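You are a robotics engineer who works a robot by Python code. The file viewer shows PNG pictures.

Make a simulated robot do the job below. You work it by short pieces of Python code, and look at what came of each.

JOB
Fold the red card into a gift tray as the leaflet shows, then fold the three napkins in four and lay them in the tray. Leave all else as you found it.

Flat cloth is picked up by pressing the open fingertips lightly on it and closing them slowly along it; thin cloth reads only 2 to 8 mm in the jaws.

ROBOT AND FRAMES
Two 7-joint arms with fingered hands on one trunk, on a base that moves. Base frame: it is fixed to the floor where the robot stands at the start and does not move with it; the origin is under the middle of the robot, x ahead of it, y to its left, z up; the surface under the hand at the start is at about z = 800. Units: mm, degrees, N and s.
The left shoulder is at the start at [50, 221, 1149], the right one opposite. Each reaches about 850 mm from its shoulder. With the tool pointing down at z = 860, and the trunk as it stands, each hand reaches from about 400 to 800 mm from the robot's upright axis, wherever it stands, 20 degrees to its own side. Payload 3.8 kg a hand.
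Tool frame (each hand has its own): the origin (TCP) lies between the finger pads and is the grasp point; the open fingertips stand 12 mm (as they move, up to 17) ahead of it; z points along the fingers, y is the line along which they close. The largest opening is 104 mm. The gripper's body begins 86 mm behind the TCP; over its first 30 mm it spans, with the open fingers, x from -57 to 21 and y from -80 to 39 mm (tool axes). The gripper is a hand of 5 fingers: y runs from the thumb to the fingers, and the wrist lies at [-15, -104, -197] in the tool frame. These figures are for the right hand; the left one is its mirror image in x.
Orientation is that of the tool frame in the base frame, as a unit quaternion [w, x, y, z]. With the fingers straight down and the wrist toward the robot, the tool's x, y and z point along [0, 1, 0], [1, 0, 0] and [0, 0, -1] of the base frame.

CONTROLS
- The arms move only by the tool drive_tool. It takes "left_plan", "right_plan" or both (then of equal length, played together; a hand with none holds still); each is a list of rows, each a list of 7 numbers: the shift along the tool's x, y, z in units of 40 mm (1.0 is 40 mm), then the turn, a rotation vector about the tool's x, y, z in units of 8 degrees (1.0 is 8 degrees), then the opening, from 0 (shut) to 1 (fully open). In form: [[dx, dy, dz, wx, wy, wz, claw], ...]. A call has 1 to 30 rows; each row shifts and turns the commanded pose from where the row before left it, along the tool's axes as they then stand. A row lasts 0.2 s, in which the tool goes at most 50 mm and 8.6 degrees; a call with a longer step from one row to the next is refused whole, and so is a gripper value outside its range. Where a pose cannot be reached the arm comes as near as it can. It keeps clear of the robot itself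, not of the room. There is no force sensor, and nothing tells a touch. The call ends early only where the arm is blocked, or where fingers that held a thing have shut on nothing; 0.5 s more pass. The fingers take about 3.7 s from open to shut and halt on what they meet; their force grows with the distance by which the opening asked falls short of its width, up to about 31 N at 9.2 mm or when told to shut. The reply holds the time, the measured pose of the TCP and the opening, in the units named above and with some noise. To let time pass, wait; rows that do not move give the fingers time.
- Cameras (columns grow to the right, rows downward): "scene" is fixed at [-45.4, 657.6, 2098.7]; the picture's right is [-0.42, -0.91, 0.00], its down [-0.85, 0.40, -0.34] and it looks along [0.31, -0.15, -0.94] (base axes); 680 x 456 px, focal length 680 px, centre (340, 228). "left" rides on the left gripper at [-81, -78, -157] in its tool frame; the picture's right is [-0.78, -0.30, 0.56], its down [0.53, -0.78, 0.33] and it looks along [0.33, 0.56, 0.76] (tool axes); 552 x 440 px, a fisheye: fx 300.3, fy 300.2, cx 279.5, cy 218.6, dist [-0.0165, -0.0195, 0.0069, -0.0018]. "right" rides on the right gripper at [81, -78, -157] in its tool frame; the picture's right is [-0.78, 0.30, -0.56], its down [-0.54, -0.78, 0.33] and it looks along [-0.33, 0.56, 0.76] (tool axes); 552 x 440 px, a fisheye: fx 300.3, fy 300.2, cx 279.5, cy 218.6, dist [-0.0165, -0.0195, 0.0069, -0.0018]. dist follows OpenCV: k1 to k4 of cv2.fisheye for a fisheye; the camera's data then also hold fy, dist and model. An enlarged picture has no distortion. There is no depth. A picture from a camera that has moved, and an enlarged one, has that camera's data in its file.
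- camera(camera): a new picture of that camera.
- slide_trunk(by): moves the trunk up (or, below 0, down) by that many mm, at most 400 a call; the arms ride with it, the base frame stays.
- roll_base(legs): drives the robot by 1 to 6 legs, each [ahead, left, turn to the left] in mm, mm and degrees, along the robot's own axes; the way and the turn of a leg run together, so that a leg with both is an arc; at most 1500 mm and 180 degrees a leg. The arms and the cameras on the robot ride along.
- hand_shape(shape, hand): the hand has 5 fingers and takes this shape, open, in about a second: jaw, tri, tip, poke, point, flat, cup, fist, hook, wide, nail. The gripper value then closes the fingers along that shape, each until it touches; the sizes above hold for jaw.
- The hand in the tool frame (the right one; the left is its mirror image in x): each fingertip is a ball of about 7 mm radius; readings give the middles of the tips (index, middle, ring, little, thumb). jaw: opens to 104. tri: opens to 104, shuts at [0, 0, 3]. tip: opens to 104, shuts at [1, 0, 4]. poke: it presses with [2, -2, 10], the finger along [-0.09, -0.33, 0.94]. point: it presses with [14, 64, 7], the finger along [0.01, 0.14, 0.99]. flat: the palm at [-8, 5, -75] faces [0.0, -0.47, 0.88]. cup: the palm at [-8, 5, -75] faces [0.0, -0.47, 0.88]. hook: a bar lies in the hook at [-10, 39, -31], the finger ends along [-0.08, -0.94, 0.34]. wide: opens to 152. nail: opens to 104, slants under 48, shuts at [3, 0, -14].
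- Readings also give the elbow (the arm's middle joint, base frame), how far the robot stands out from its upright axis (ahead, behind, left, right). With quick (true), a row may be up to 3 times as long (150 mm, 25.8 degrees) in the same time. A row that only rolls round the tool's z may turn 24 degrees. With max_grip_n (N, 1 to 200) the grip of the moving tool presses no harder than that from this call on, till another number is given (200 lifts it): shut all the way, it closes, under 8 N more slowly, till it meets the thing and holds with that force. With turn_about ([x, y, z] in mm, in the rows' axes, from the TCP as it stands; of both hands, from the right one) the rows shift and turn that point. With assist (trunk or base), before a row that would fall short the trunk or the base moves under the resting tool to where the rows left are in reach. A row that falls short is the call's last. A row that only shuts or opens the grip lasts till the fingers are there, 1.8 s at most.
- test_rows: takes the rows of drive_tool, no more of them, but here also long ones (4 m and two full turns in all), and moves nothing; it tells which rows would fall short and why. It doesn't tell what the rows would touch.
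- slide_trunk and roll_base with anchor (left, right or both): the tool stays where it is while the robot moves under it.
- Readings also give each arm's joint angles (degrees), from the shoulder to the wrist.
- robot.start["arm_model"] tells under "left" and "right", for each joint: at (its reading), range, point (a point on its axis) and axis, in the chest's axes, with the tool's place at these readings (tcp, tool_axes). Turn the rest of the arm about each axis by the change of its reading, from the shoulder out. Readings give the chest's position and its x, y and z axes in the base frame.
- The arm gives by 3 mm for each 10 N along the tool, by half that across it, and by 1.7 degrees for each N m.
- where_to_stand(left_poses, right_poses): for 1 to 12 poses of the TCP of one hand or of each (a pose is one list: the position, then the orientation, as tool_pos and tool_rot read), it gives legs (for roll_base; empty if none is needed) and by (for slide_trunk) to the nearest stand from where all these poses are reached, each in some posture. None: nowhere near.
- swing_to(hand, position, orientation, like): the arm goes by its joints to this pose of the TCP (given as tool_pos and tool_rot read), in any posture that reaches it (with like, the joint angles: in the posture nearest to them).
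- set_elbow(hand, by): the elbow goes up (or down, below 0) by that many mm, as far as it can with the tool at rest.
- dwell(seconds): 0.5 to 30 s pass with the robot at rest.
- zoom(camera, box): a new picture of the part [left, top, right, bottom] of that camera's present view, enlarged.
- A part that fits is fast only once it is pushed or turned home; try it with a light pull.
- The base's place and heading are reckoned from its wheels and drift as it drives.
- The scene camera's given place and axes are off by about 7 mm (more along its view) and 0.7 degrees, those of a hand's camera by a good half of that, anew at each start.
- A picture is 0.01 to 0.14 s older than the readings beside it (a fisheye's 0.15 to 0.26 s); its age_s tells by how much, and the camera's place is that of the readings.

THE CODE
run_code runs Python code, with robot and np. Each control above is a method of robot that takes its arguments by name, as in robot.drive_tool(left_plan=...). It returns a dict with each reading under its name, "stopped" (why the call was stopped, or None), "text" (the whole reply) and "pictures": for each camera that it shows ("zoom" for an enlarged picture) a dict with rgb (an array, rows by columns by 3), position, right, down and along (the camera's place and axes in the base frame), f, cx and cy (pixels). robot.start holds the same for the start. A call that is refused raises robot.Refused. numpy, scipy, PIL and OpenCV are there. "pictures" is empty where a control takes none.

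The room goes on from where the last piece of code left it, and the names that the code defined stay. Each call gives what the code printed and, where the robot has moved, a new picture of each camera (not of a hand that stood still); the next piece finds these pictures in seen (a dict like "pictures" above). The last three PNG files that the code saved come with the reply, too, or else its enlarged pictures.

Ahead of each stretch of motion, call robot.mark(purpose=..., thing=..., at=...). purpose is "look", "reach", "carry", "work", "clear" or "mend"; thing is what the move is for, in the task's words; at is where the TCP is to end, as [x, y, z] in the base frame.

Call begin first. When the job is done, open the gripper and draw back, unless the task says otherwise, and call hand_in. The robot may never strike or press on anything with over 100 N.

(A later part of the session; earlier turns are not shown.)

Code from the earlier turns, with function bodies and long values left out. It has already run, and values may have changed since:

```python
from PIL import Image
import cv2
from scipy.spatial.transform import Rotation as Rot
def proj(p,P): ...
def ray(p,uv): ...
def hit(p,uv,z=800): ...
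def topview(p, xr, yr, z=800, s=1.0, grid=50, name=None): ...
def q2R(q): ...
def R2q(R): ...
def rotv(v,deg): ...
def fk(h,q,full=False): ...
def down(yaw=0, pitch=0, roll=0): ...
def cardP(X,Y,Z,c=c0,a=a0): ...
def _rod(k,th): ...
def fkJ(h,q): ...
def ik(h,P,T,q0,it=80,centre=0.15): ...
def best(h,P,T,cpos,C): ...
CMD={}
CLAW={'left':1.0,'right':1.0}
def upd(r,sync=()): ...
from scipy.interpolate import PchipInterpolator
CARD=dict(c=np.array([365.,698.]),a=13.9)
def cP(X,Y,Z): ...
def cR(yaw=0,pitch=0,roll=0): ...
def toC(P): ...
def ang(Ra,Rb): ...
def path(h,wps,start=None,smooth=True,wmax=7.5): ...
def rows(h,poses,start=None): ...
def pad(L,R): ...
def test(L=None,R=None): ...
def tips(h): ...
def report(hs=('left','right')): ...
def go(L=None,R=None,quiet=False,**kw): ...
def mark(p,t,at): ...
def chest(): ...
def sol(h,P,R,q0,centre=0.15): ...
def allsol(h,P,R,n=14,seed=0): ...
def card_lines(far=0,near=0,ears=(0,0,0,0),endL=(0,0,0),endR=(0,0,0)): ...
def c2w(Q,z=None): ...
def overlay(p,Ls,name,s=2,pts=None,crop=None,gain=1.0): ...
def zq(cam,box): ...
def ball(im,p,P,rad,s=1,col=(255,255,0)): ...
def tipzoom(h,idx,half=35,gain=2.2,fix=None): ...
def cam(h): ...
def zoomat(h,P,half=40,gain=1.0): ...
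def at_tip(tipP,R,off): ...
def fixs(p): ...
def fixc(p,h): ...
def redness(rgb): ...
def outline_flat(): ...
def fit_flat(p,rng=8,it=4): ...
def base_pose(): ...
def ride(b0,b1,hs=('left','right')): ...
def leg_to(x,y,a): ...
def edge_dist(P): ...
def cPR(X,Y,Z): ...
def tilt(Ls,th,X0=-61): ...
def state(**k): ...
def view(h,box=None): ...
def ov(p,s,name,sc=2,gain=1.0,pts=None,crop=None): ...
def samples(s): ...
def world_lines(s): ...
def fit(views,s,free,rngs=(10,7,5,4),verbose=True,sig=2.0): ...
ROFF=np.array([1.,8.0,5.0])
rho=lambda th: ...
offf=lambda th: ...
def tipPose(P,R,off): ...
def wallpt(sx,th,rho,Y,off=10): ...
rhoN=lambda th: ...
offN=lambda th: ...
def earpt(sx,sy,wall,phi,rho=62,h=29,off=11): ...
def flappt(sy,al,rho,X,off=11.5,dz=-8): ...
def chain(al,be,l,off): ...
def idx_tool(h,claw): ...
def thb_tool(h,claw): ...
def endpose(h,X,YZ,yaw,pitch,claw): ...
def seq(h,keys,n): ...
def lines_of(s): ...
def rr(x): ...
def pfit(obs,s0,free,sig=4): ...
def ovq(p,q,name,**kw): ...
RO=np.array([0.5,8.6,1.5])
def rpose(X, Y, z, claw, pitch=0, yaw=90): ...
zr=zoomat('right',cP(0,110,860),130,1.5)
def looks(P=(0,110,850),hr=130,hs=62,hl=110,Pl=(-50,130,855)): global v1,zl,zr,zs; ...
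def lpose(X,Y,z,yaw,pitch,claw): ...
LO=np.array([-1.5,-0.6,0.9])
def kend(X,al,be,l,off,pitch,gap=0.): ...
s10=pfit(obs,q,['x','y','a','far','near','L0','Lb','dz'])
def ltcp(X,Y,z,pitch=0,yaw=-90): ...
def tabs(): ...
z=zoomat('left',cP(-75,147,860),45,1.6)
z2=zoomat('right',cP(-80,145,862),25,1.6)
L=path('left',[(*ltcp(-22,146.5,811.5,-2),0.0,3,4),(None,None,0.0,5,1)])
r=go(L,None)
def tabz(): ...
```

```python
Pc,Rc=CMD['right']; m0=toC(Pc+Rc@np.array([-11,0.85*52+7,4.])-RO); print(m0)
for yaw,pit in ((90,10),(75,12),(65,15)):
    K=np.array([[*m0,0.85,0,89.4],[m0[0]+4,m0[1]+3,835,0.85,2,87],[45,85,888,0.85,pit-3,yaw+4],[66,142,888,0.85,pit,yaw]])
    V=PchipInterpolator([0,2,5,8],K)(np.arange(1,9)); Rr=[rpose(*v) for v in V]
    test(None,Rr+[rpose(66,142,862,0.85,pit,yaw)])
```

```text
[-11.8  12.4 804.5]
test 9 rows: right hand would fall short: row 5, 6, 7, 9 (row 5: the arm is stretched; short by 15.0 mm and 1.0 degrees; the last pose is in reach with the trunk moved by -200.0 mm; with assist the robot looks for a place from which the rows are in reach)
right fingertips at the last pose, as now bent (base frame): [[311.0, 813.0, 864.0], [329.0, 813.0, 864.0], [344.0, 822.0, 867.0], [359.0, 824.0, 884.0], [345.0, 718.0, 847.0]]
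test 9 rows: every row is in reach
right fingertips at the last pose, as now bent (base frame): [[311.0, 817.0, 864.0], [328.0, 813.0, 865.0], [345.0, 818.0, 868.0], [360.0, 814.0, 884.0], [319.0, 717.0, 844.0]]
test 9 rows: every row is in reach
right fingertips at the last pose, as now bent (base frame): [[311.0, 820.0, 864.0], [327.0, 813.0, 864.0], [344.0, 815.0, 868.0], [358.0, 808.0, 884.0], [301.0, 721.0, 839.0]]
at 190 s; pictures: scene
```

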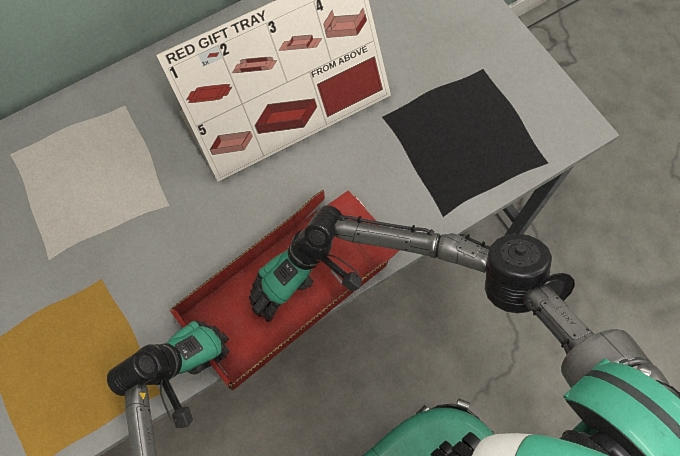

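```python
yaw,pit=75,12
K=np.array([[*m0,0.85,0,89.4],[m0[0]+8,m0[1]+3,835,0.85,2,87],[56,80,886,0.85,pit-3,yaw+4],[67,140,886,0.85,pit,yaw]])
V=PchipInterpolator([0,2,5,8],K)(np.arange(1,9)); Rr=[rpose(*v) for v in V]
mark('reach','red card: top of the left end wall',Rr[-1][0])
r=go(None,Rr); report(['left'])
looks(P=(30,140,850),hr=100,Pl=(40,146,865),hl=120)
```

```text
t 192.4
right pos [319.3 764.7 881.8] card [ 45.5 101.7 881.8] meas-cmd [-0.4 -0.2  1. ] rot err 0.2 grip 88.9 jaw
   tips(tool) [[5.7, 51.0, 3.4], [-10.4, 50.7, 4.7], [-28.3, 52.6, 0.6], [-43.2, 52.5, -16.0], [-0.6, -51.8, 3.2]]
   tips(card) [[53.3, 152.0, 889.1], [68.8, 147.8, 887.8], [86.3, 144.1, 892.2], [99.8, 136.8, 908.3], [33.0, 53.3, 867.9]]
   q [72.1, -3.2, -73.9, 31.0, 107.0, -48.3, -62.3] elbow [101.9, 401.1, 1123.2]
left pos [243.7 789.8 815.5] card [-20.6 146.1 815.5] meas-cmd [-0.  -0.6  4.9] rot err 0.4 grip 12.2 jaw
   tips(tool) [[-5.0, 10.7, 2.7], [11.2, 11.4, 0.7], [26.6, 12.5, -2.3], [42.2, 13.2, -12.8], [0.2, -6.5, 1.3]]
   tips(card) [[-25.6, 135.5, 812.4], [-9.4, 134.8, 814.5], [6.0, 133.5, 817.5], [21.5, 132.5, 828.1], [-20.4, 152.7, 814.4]]
   q [58.6, 34.3, -64.1, 61.8, -82.9, 68.1, 104.0] elbow [-89.9, 908.0, 1085.9]
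at 192 s; pictures: scene, right, a2.png, a3.png, a1.png
```

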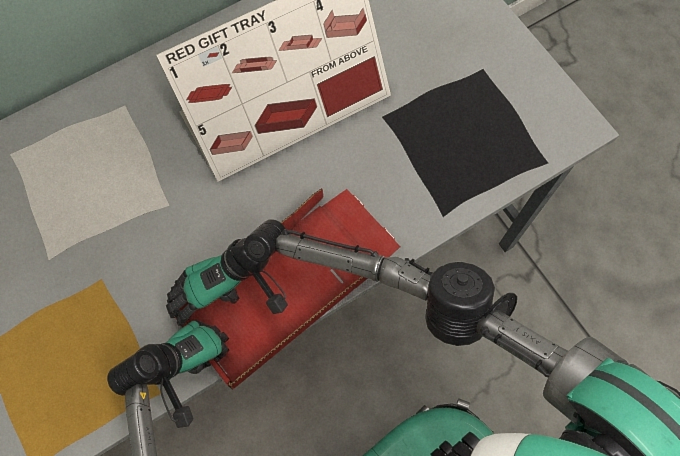

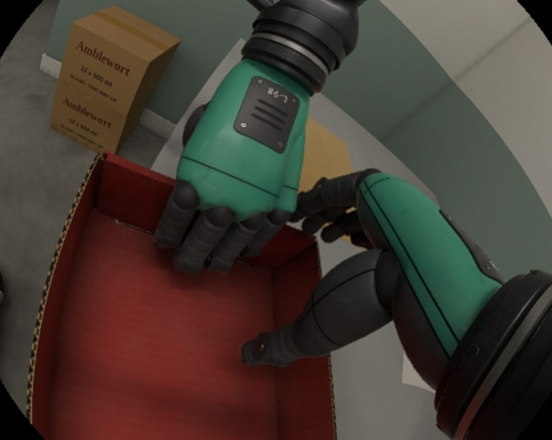

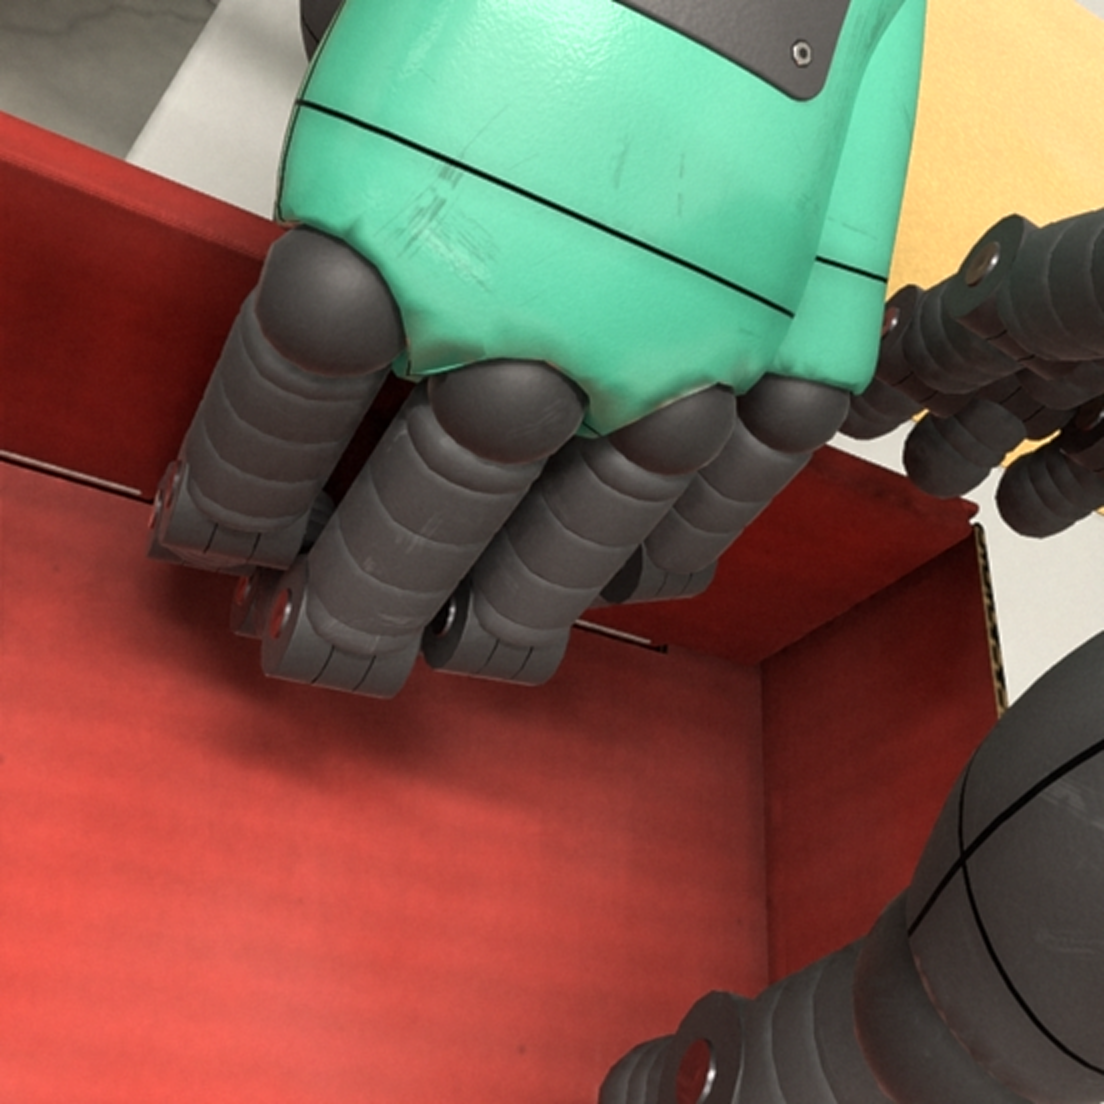

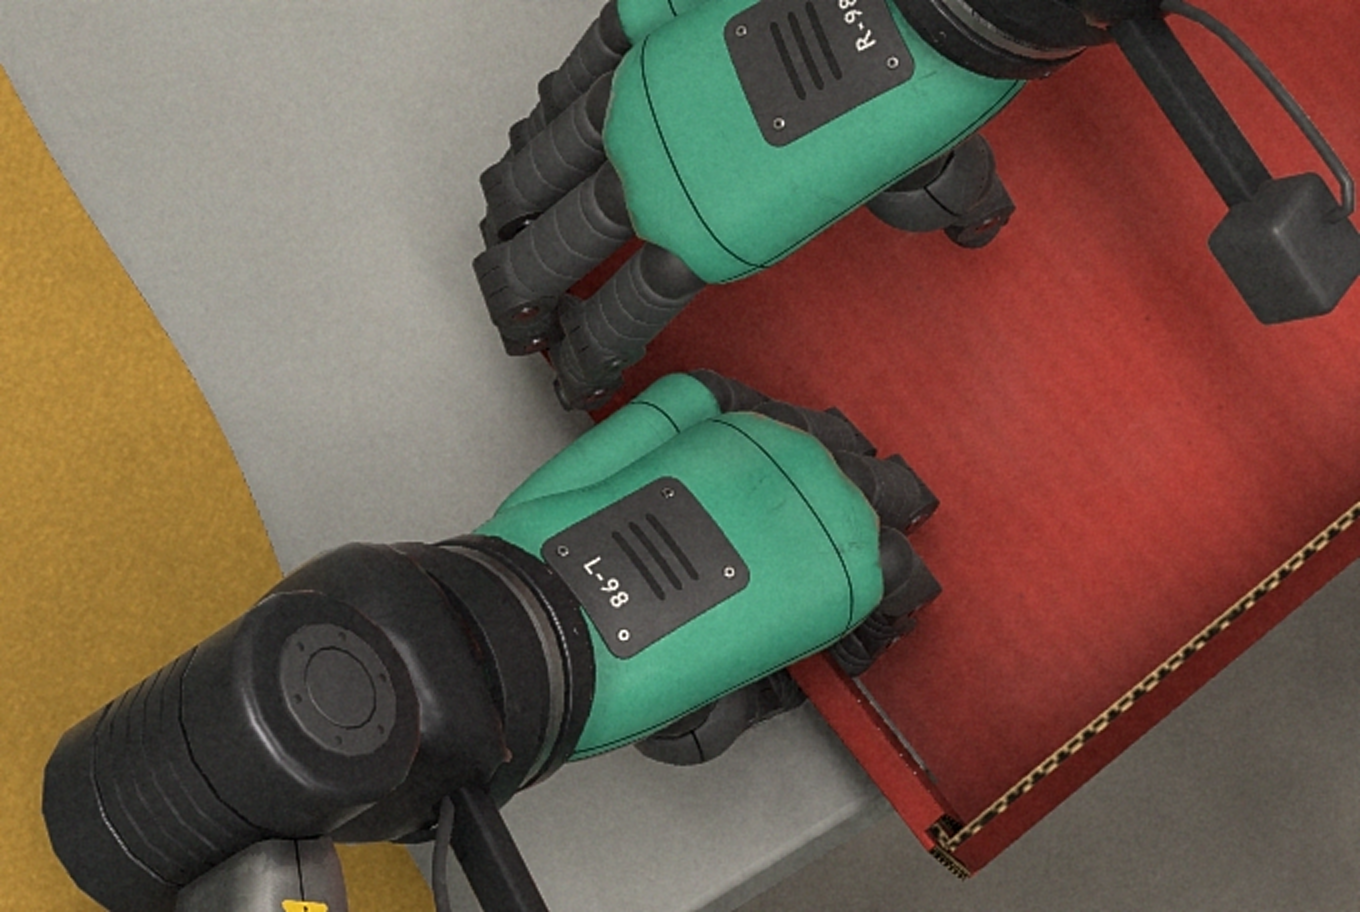

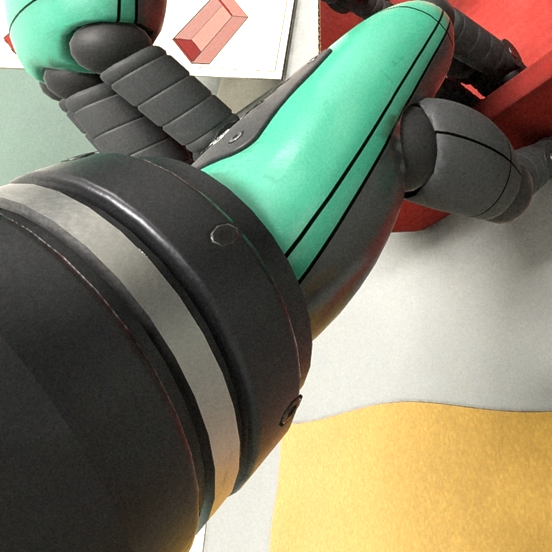

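```python
p=dict(zr); p['position']=zr['position']+ROFF
for uv,z in (((760,665),805.5),((667,649),805.5),((140,497),805.5),((975,508),870),((0,112),870),((0,150),871),((230,250),871),((830,445),870)):
    print(uv,toC(hit(p,np.array(uv)/2,z)))
print(toC(tips('right')).tolist())
```

```text
(760, 665) [ 94.5 152.7 805.5]
(667, 649) [ 72.1 150.  805.5]
(140, 497) [-27.4 148.6 805.5]
(975, 508) [ 94.4 156.3 870. ]
(0, 112) [-65.3 155.  870. ]
(0, 150) [-63.8 148.5 871. ]
(230, 250) [-36.4 147.3 871. ]
(830, 445) [ 61.8 156.9 870. ]
[[53.3, 152.0, 889.1], [68.8, 147.8, 887.8], [86.3, 144.1, 892.2], [99.8, 136.8, 908.3], [33.0, 53.3, 867.9]]
at 192 s; pictures: none, as the robot has not moved
```

```python
Pc,Rc=CMD['right']; eY=cP(0,1,0)-cP(0,0,0); eX=cP(1,0,0)-cP(0,0,0)
Rr=path('right',[(Pc+2.5*eY+[0,0,-8],Rc,None,5),(Pc+2.5*eY+[0,0,-20],Rc,None,3),(None,None,None,5,1)])
mark('work','red card: press the left end wall top down',Rr[-1][0])
r=go(None,Rr); report(['left'])
def tabz(off=(0,9,3),sy=1):
    o=np.array(off); z=zoomat('right',cP(*(np.array([-47,sy*141,803])+o)),25,2.2); z2=zoomat('right',cP(*(np.array([55,sy*141,803])+o)),25,2.2)
    Image.fromarray(np.hstack([z['rgb'],z2['rgb']])).save('a2.png')
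tabz(); print([k for k in r if 'left' not in k and 'right' not in k])
```

```text
t 194.3
right pos [318.9 769.6 867.2] card [ 46.5 106.6 867.2] meas-cmd [-0.1  2.3  6.4] rot err 1.5 grip 90.6 jaw
   tips(tool) [[5.7, 51.8, 4.3], [-10.4, 53.8, 4.7], [-28.3, 52.6, 0.6], [-43.2, 52.5, -16.0], [-0.6, -51.8, 3.2]]
   tips(card) [[54.1, 157.7, 875.0], [70.2, 155.5, 875.2], [86.9, 148.9, 879.0], [100.2, 141.3, 895.3], [34.4, 58.4, 852.1]]
   q [70.9, -7.1, -71.0, 23.6, 108.5, -48.3, -69.3] elbow [92.9, 418.2, 1120.0]
left pos [243.6 789.8 815.5] card [-20.7 146.1 815.5] meas-cmd [-0.1 -0.6  4.9] rot err 0.5 grip 12.2 jaw
   tips(tool) [[-5.0, 10.7, 2.7], [10.6, 11.8, 1.0], [26.6, 12.5, -2.3], [42.2, 13.2, -12.8], [0.2, -6.5, 1.3]]
   tips(card) [[-25.7, 135.6, 812.4], [-10.1, 134.4, 814.2], [5.9, 133.6, 817.6], [21.4, 132.5, 828.2], [-20.5, 152.7, 814.4]]
   q [58.6, 34.2, -64.2, 61.6, -83.0, 68.1, 103.9] elbow [-89.9, 908.0, 1085.9]
['stopped', 'text', 'time_s', 'robot x, y, heading', 'stands out', 'chest position', 'chest axes', 'pictures']
at 194 s; pictures: scene, right, a2.png
```

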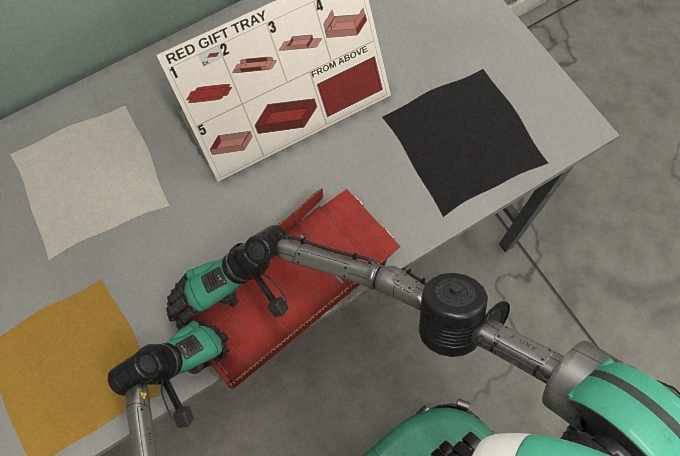

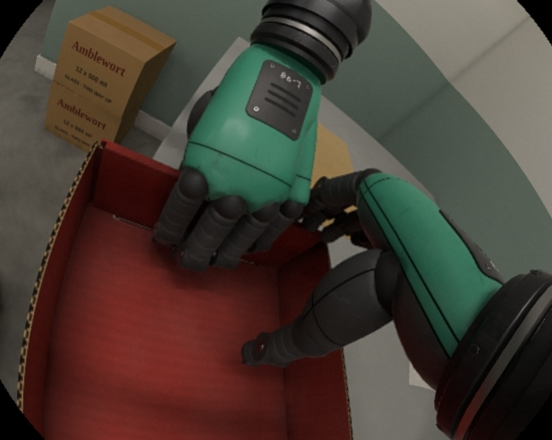

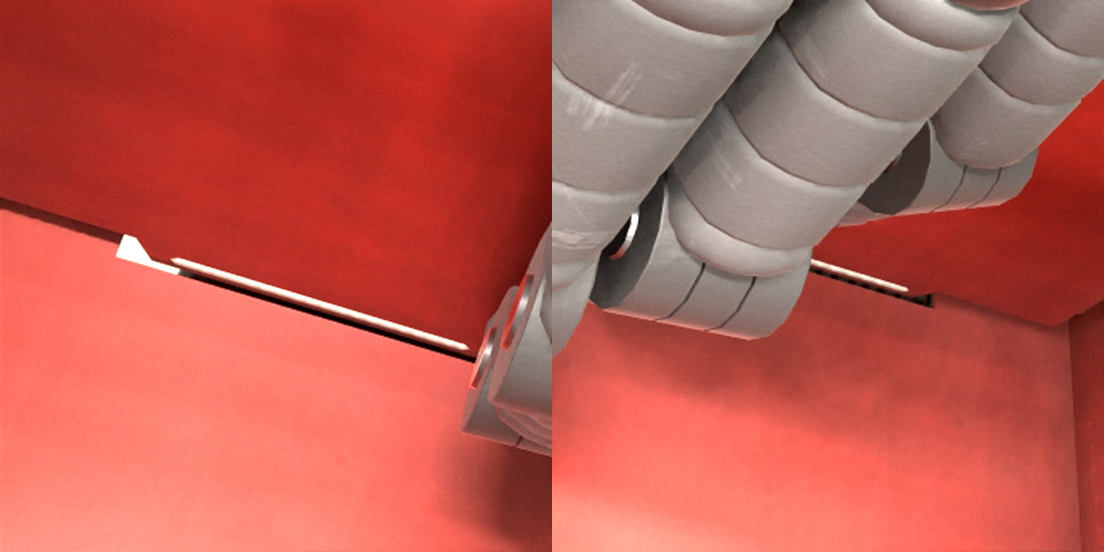

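```python
Pc,Rc=CMD['right']
Rr=path('right',[(Pc-12*eY+[0,0,38],Rc,None,12)])
mark('clear','red card: top of the left end wall',Rr[-1][0]); r=go(None,Rr,quiet=True)
Pc,Rc=CMD['left']; Rz=Rot.from_euler('z',-8,degrees=True).as_matrix()
L=path('left',[(Pc+[0,0,3.5],Rc,0.0,4),(Pc+[0,0,4],Rz@Rc,0.0,4,4)])
mark('carry','red card: turn it so the right flap overhangs',L[-1][0]); r=go(L,None,quiet=True)
L=path('left',[(None,None,0.3,5,5)])
mark('clear','red card: left end wall',L[-1][0]); r=go(L,None)
vs=view('scene',[120,150,450,420]); Image.fromarray(cv2.resize(vs['rgb'],None,fx=2,fy=2,interpolation=cv2.INTER_CUBIC)).save('a3.png')
z=zoomat('right',cP(0,150,815),100,2.0); Image.fromarray(cv2.resize(z['rgb'],None,fx=2,fy=2,interpolation=cv2.INTER_CUBIC)).save('a2.png')
```

```text
t 199.9
left pos [241.7 789.4 815.8] card [-22.6 146.3 815.8] meas-cmd [-2.  -1.   1.2] rot err 0.3 grip 30.8 jaw
   tips(tool) [[-7.1, 21.1, 4.2], [10.8, 21.8, 3.5], [28.0, 23.0, -0.4], [41.9, 24.9, -11.4], [0.2, -22.6, 3.3]]
   tips(card) [[-32.6, 126.5, 810.9], [-14.9, 123.3, 811.4], [1.9, 119.6, 815.2], [15.4, 115.4, 826.1], [-19.3, 168.7, 813.3]]
   q [60.4, 31.4, -64.6, 56.7, -81.6, 73.8, 95.9] elbow [-77.1, 897.9, 1087.8]
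at 200 s; pictures: scene, right, left, a3.png, a2.png
```

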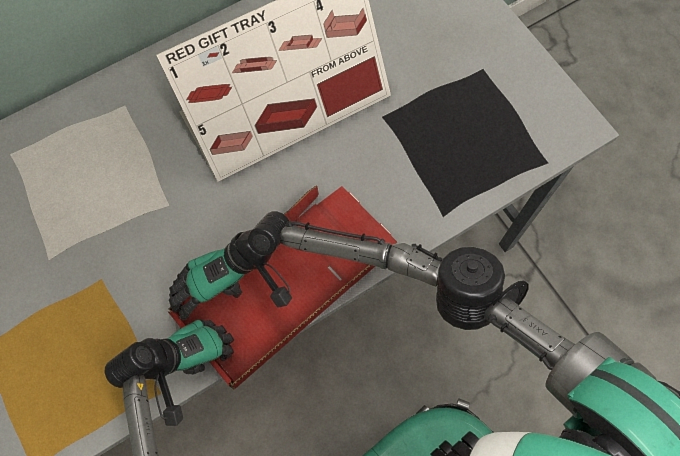

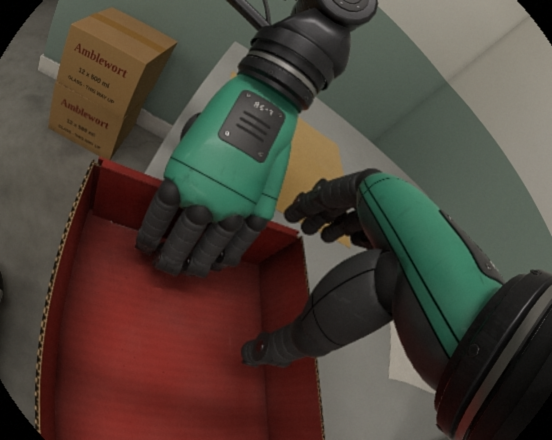

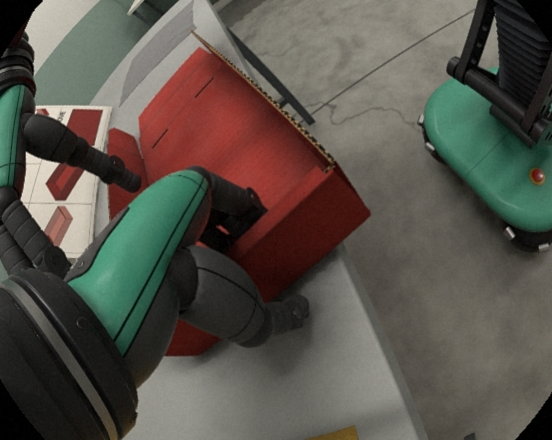

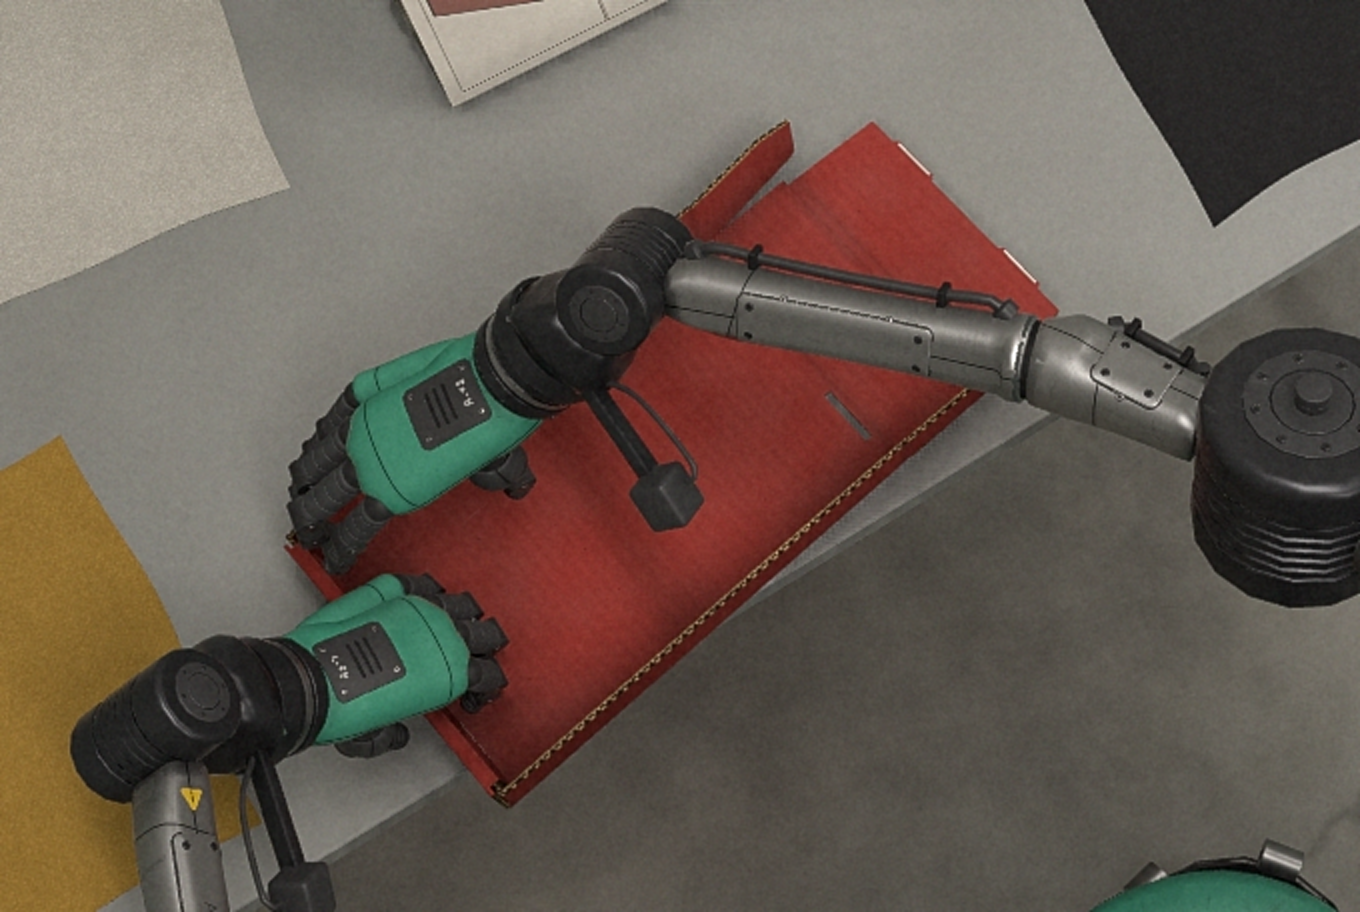

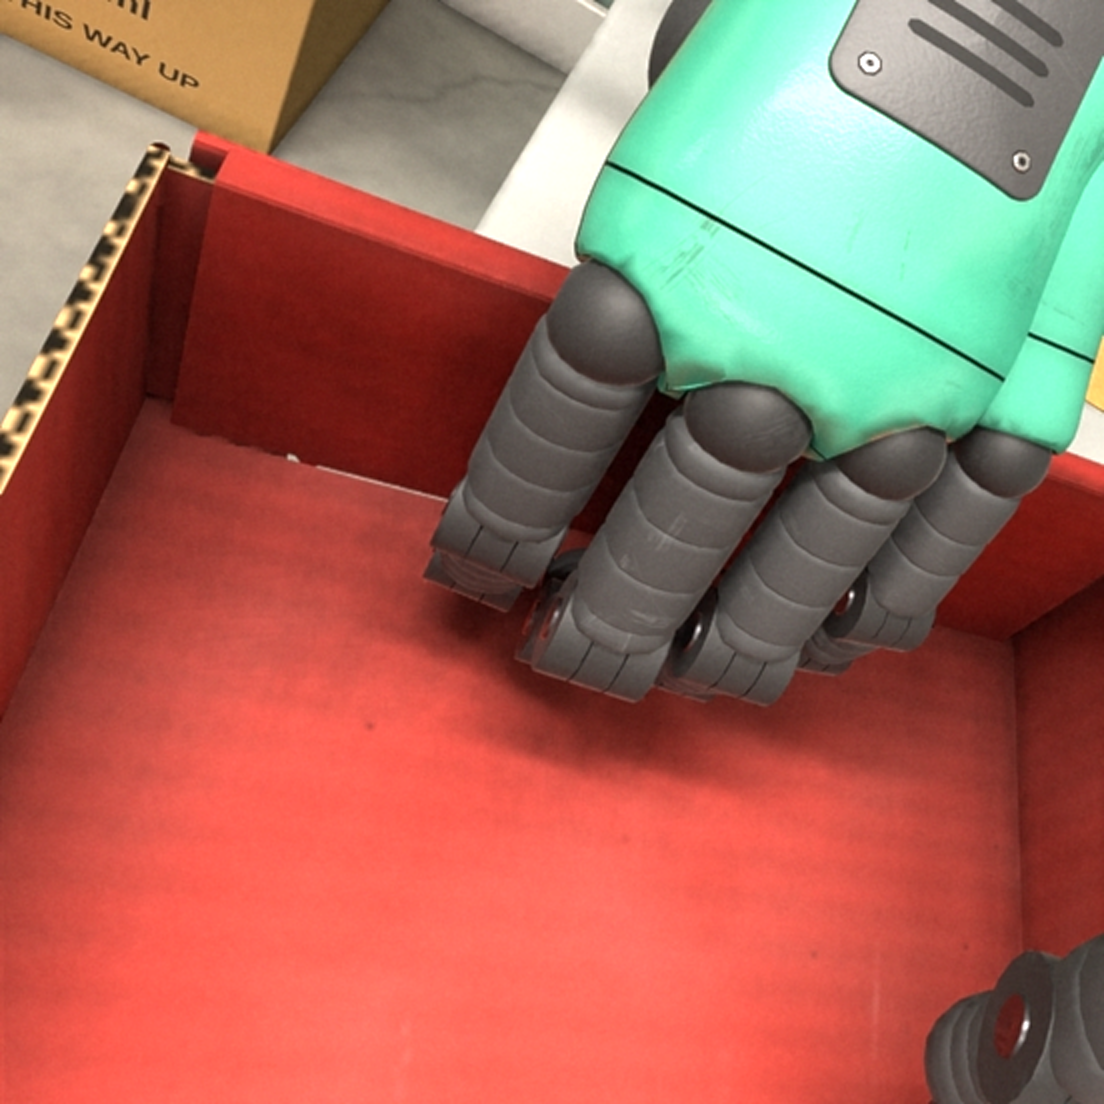

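```python
obs=[(vs,(5,1),(293,537),2),(vs,(8,1),(503,790),2),(vs,(14,1),(872,122),2),(vs,(14,10),(1059,312),2),(vs,(13,1),(783,183),2),(vs,(4,2),(833,392),2),(vs,(4,0),(866,440),2),(vs,(7,2),(788,122),2),(vs,(11,3),(508,808),2),(vs,(11,2),(493,796),2),(vs,(11,1),(285,547),2)]
q=dict(s10); q.update(Lb=180,eFL=90,eNL=90)
s11=pfit(obs,q,['x','y','a','far','near','L0','eFR'],sig=0.5)
ovq(vs,s11,'a3.png')
s=dict(s11); CARD['c']=np.array([s['x'],s['y']]); CARD['a']=s['a']
for P in ((0,0),(-90,148),(-90,-148),(-86,-220),(-83,-279)): print(P,round(float(edge_dist(cP(*P,800))),1))
print(toC(CMD['right'][0]),toC(CMD['left'][0]))
```

```text
{'x': 310.3, 'y': 656.6, 'a': 18.3, 'far': 86.8, 'near': 90.7, 'L0': 89.8, 'eFR': -6.8} [ 0.   0.  -0.   0.   0.  -0.2]
[[-4.2, 1.5], [-3.6, 1.4], [0.6, -0.3], [0.2, -1.0], [1.2, -1.2], [-1.8, -0.5], [1.0, 0.7], [0.4, -0.5], [1.0, 0.7], [-0.8, -0.7], [0.3, 0.2]]
(0, 0) 78.8
(-90, 148) -35.7
(-90, -148) 16.0
(-86, -220) 32.6
(-83, -279) 45.9
[ 42.4  90.4 898.8] [-21.2 147.9 814.6]
at 200 s; pictures: a3.png
```

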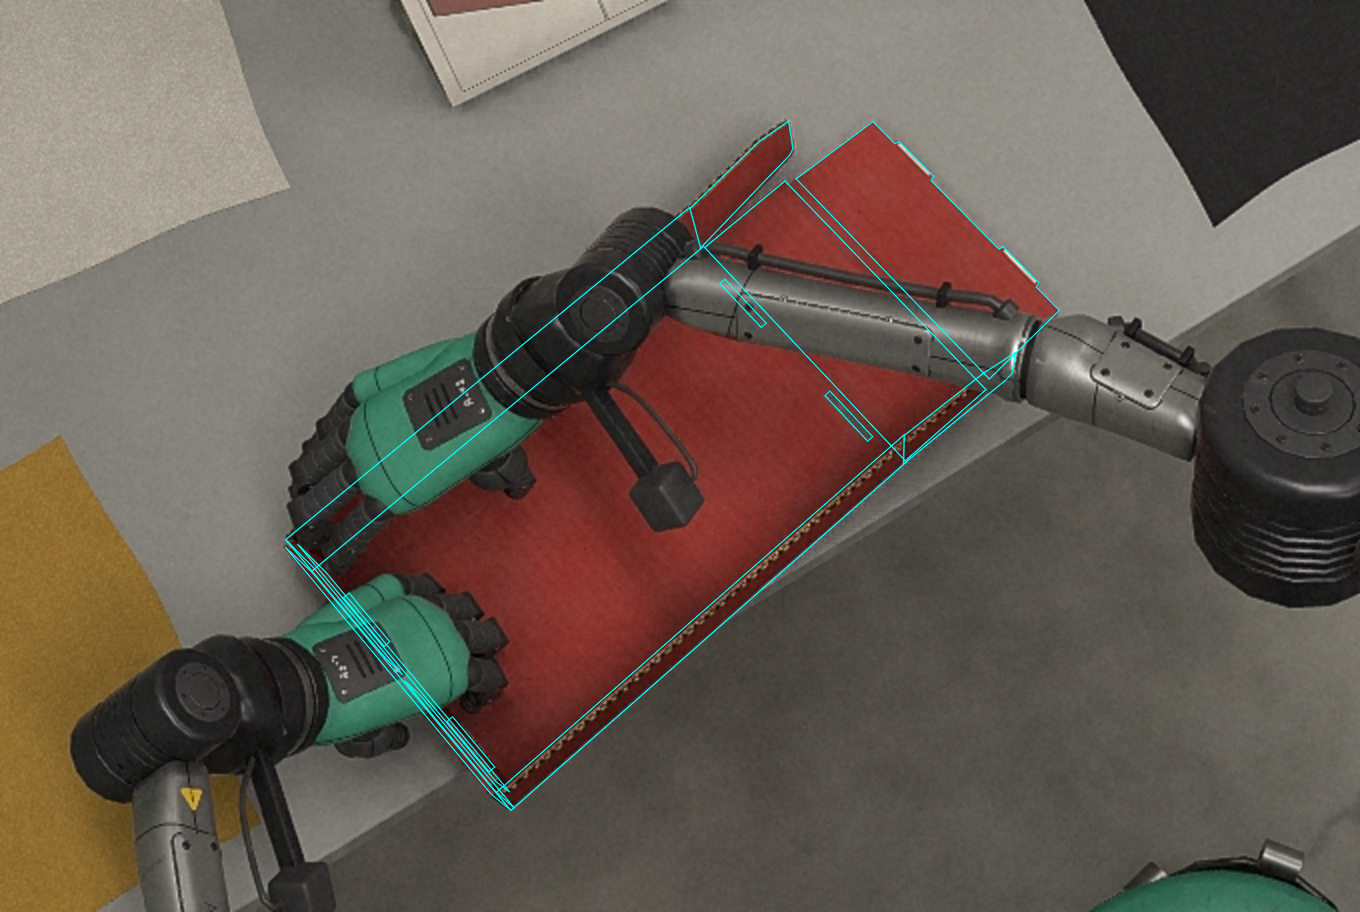

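```python
TR=np.array([0,-60,2.])
def rth(P,yaw,pitch,claw=1.0):   # right thumb ball at left-frame point P
    R=cR(yaw,pitch); return (at_tip(np.asarray(P,float)+RO,R,np.array([0,-(claw*52+8),2.])),R,claw)
Pc,Rc=CMD['right']; t0=toC(Pc+Rc@np.array([0,-(0.85*52+8),2.])-RO); print(t0)
K=np.array([[*t0,72.2,12,0.85],[60,-40,905,50,22,0.92],[128,-195,893,14,31,1],[133,-208,842,10,32,1]])
V=PchipInterpolator([0,4,10,13],K)(np.arange(1,14)); Rr=[rth(cP(*v[:3]),*v[3:]) for v in V]
push=[rth(cP(133-79*t,-208-14*t,842),10-8*t,32) for t in np.linspace(0,1,8)[1:]]
Pc,Rc=CMD['left']
L=path('left',[(Pc+[0,0,12],Rc,0.4,12),(Pc+[0,0,68],Rc,0.7,20),(cP(-12,70,885),down(-85,0),1.0,20)])
print(len(L)); test(L,Rr+push)
```

```text
[ 23.8  34.2 884.5]
8
test 20 rows: every row is in reach
left fingertips at the last pose, as now bent (base frame): [[271.0, 696.0, 882.0], [288.0, 698.0, 882.0], [305.0, 698.0, 886.0], [319.0, 697.0, 898.0], [273.0, 741.0, 883.0]]
right fingertips at the last pose, as now bent (base frame): [[518.0, 510.0, 901.0], [524.0, 494.0, 901.0], [530.0, 478.0, 904.0], [526.0, 461.0, 918.0], [438.0, 474.0, 847.0]]
at 200 s; pictures: scene
```

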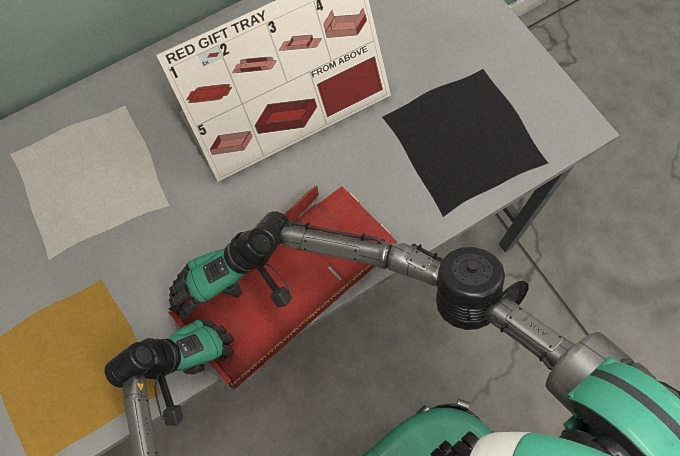

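```python
L=[(CMD['left'][0],CMD['left'][1],CLAW['left'])]*2+path('left',[(Pc+[0,0,14],Rc,0.4,7),(Pc+[0,0,70],Rc,0.62,14),(cP(-12,70,888),down(-85,0),0.9,16)])
mark('reach','red card: far right ear',Rr[-1][0]); r=go(L,Rr,quiet=True)
mark('carry','red card: right flap out over the table edge',push[-1][0]); r=go(None,push); report(['left'])
vs=view('scene',[120,150,450,420]); Image.fromarray(cv2.resize(vs['rgb'],None,fx=2,fy=2,interpolation=cv2.INTER_CUBIC)).save('a3.png')
```

```text
t 205.7
right pos [478.  488.3 877.3] card [ 106.5 -212.4  877.3] meas-cmd [-0.4 -0.3  0.3] rot err 0.2 grip 98.3 jaw
   tips(tool) [[5.4, 58.4, 3.3], [-10.9, 58.1, 4.2], [-27.8, 59.8, 1.1], [-43.6, 57.0, -18.9], [-0.1, -58.1, 2.7]]
   tips(card) [[157.6, -205.3, 905.4], [158.4, -221.6, 904.5], [158.8, -238.5, 907.9], [146.4, -254.8, 923.4], [58.7, -214.1, 844.3]]
   q [36.7, 28.8, -39.1, 77.2, -0.9, -28.5, 45.8] elbow [40.0, 209.0, 1012.8]
left pos [274.5 718.1 888.9] card [-14.7  69.6 888.9] meas-cmd [-2.4 -1.2  0.9] rot err 0.3 grip 93.8 jaw
   tips(tool) [[-6.3, 53.7, 4.0], [11.7, 54.8, 4.4], [27.5, 54.3, 0.2], [43.1, 53.9, -16.9], [-0.1, -55.3, 2.9]]
   tips(card) [[-33.2, 18.9, 884.7], [-16.0, 13.6, 884.2], [-0.5, 10.5, 888.4], [14.8, 7.2, 905.4], [-2.0, 123.5, 886.2]]
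   q [67.5, 24.8, -64.8, 58.2, -81.5, 77.6, 104.0] elbow [-43.2, 875.0, 1111.1]
at 206 s; pictures: scene, right, left, a3.png
```

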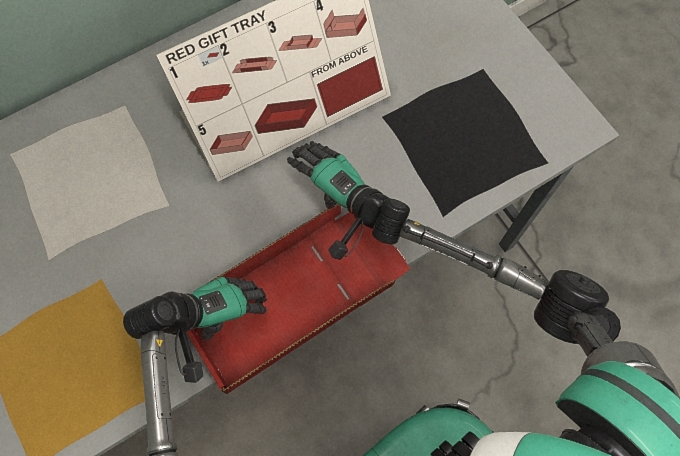

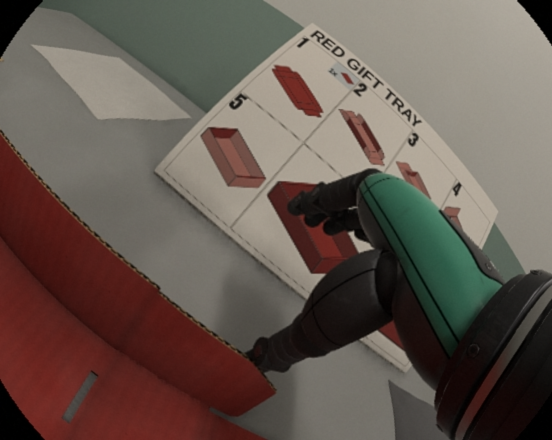

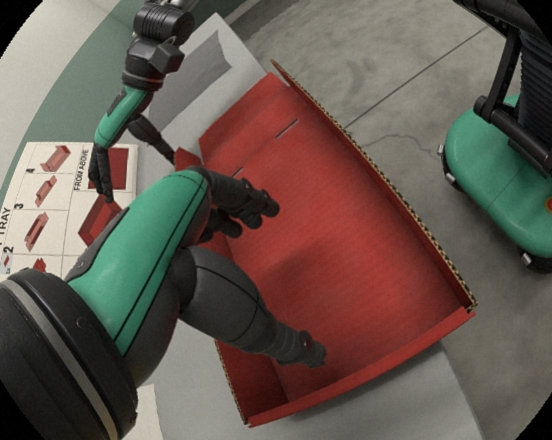

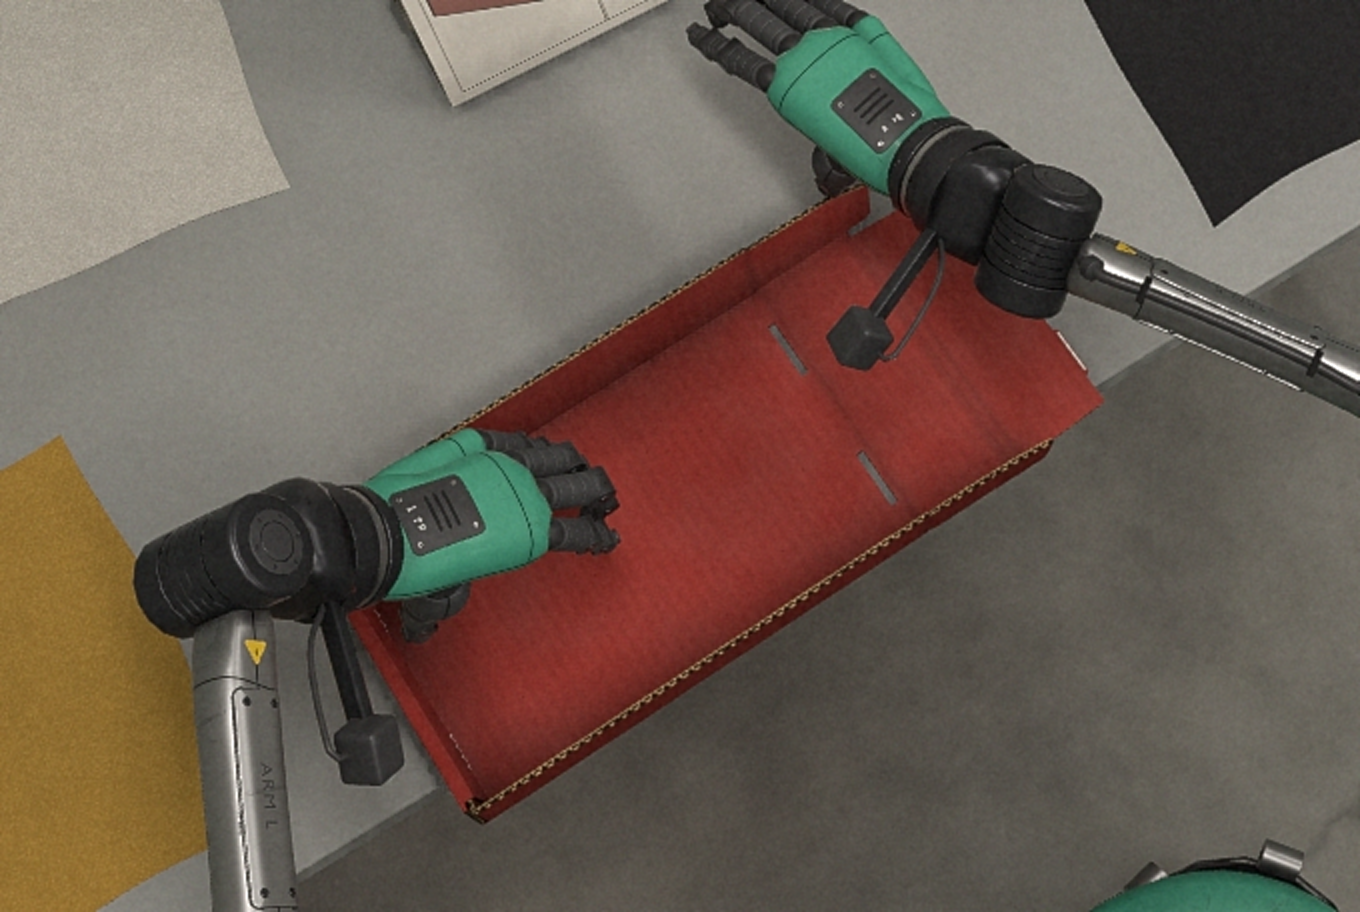

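```python
v1=view('left'); v2=view('right')
obs=[(vs,(8,1),(475,810),2),(vs,(14,10),(1103,400),2),(vs,(4,3),(859,456),2),(vs,(4,1),(902,498),2),(vs,(2,0),(769,329),2),(vs,(2,2),(808,369),2),(vs,(7,2),(865,186),2),(vs,(11,3),(486,824),2),(vs,(11,2),(467,813),2)]
q=dict(s11); q.update(a=8,x=285,y=660)
s12=pfit(obs,q,['x','y','a','far','near','eFR'],sig=0.5)
s12=fit([v1,v2,vs],s12,['x','y','a','far','near','eFR','eNR','dz'],rngs=(6,5,4))
s=dict(s12); CARD['c']=np.array([s['x'],s['y']]); CARD['a']=s['a']
for P in ((0,0),(-90,148),(-90,-148),(-86,-220),(-83,-279)): print(P,round(float(edge_dist(cP(*P,800))),1))
for v,o,n in zip((v1,v2,vs),s['off'],('a1.png','a2.png','a3.png')):
    p=dict(v); p['position']=v['position']-o; ov(p,s,n)
print(toC(tips('right')-RO).tolist())
```

```text
{'x': 290.2, 'y': 654.0, 'a': 10.2, 'far': 117.4, 'near': 90.1, 'eFR': -16.5} [-0. -0.  0. -0. -0. -0.]
[[-1.0, 0.5], [1.4, -0.6], [-0.7, -1.6], [-1.3, 2.0], [0.0, -1.7], [0.9, 2.0], [-0.0, 0.0], [0.4, 0.7], [0.2, -0.8]]
{'x': 288.7, 'y': 656.9, 'a': 9.8, 'far': 115.1, 'near': 89.8, 'eFR': -20.0, 'eNR': 0.3, 'dz': 2.6} off [[-0.4, 0.9, -0.0], [0.4, -2.1, -0.4], [1.2, -1.6, 0.5]] n [298, 15, 135] med 0.46
(0, 0) 57.5
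(-90, 148) -36.6
(-90, -148) -28.3
(-86, -220) -22.3
(-83, -279) -17.7
[[205.3, -192.2, 903.9], [208.5, -208.2, 903.0], [211.4, -224.8, 906.4], [201.5, -242.8, 921.9], [108.8, -215.4, 842.8]]
at 206 s; pictures: a1.png, a2.png, a3.png
```

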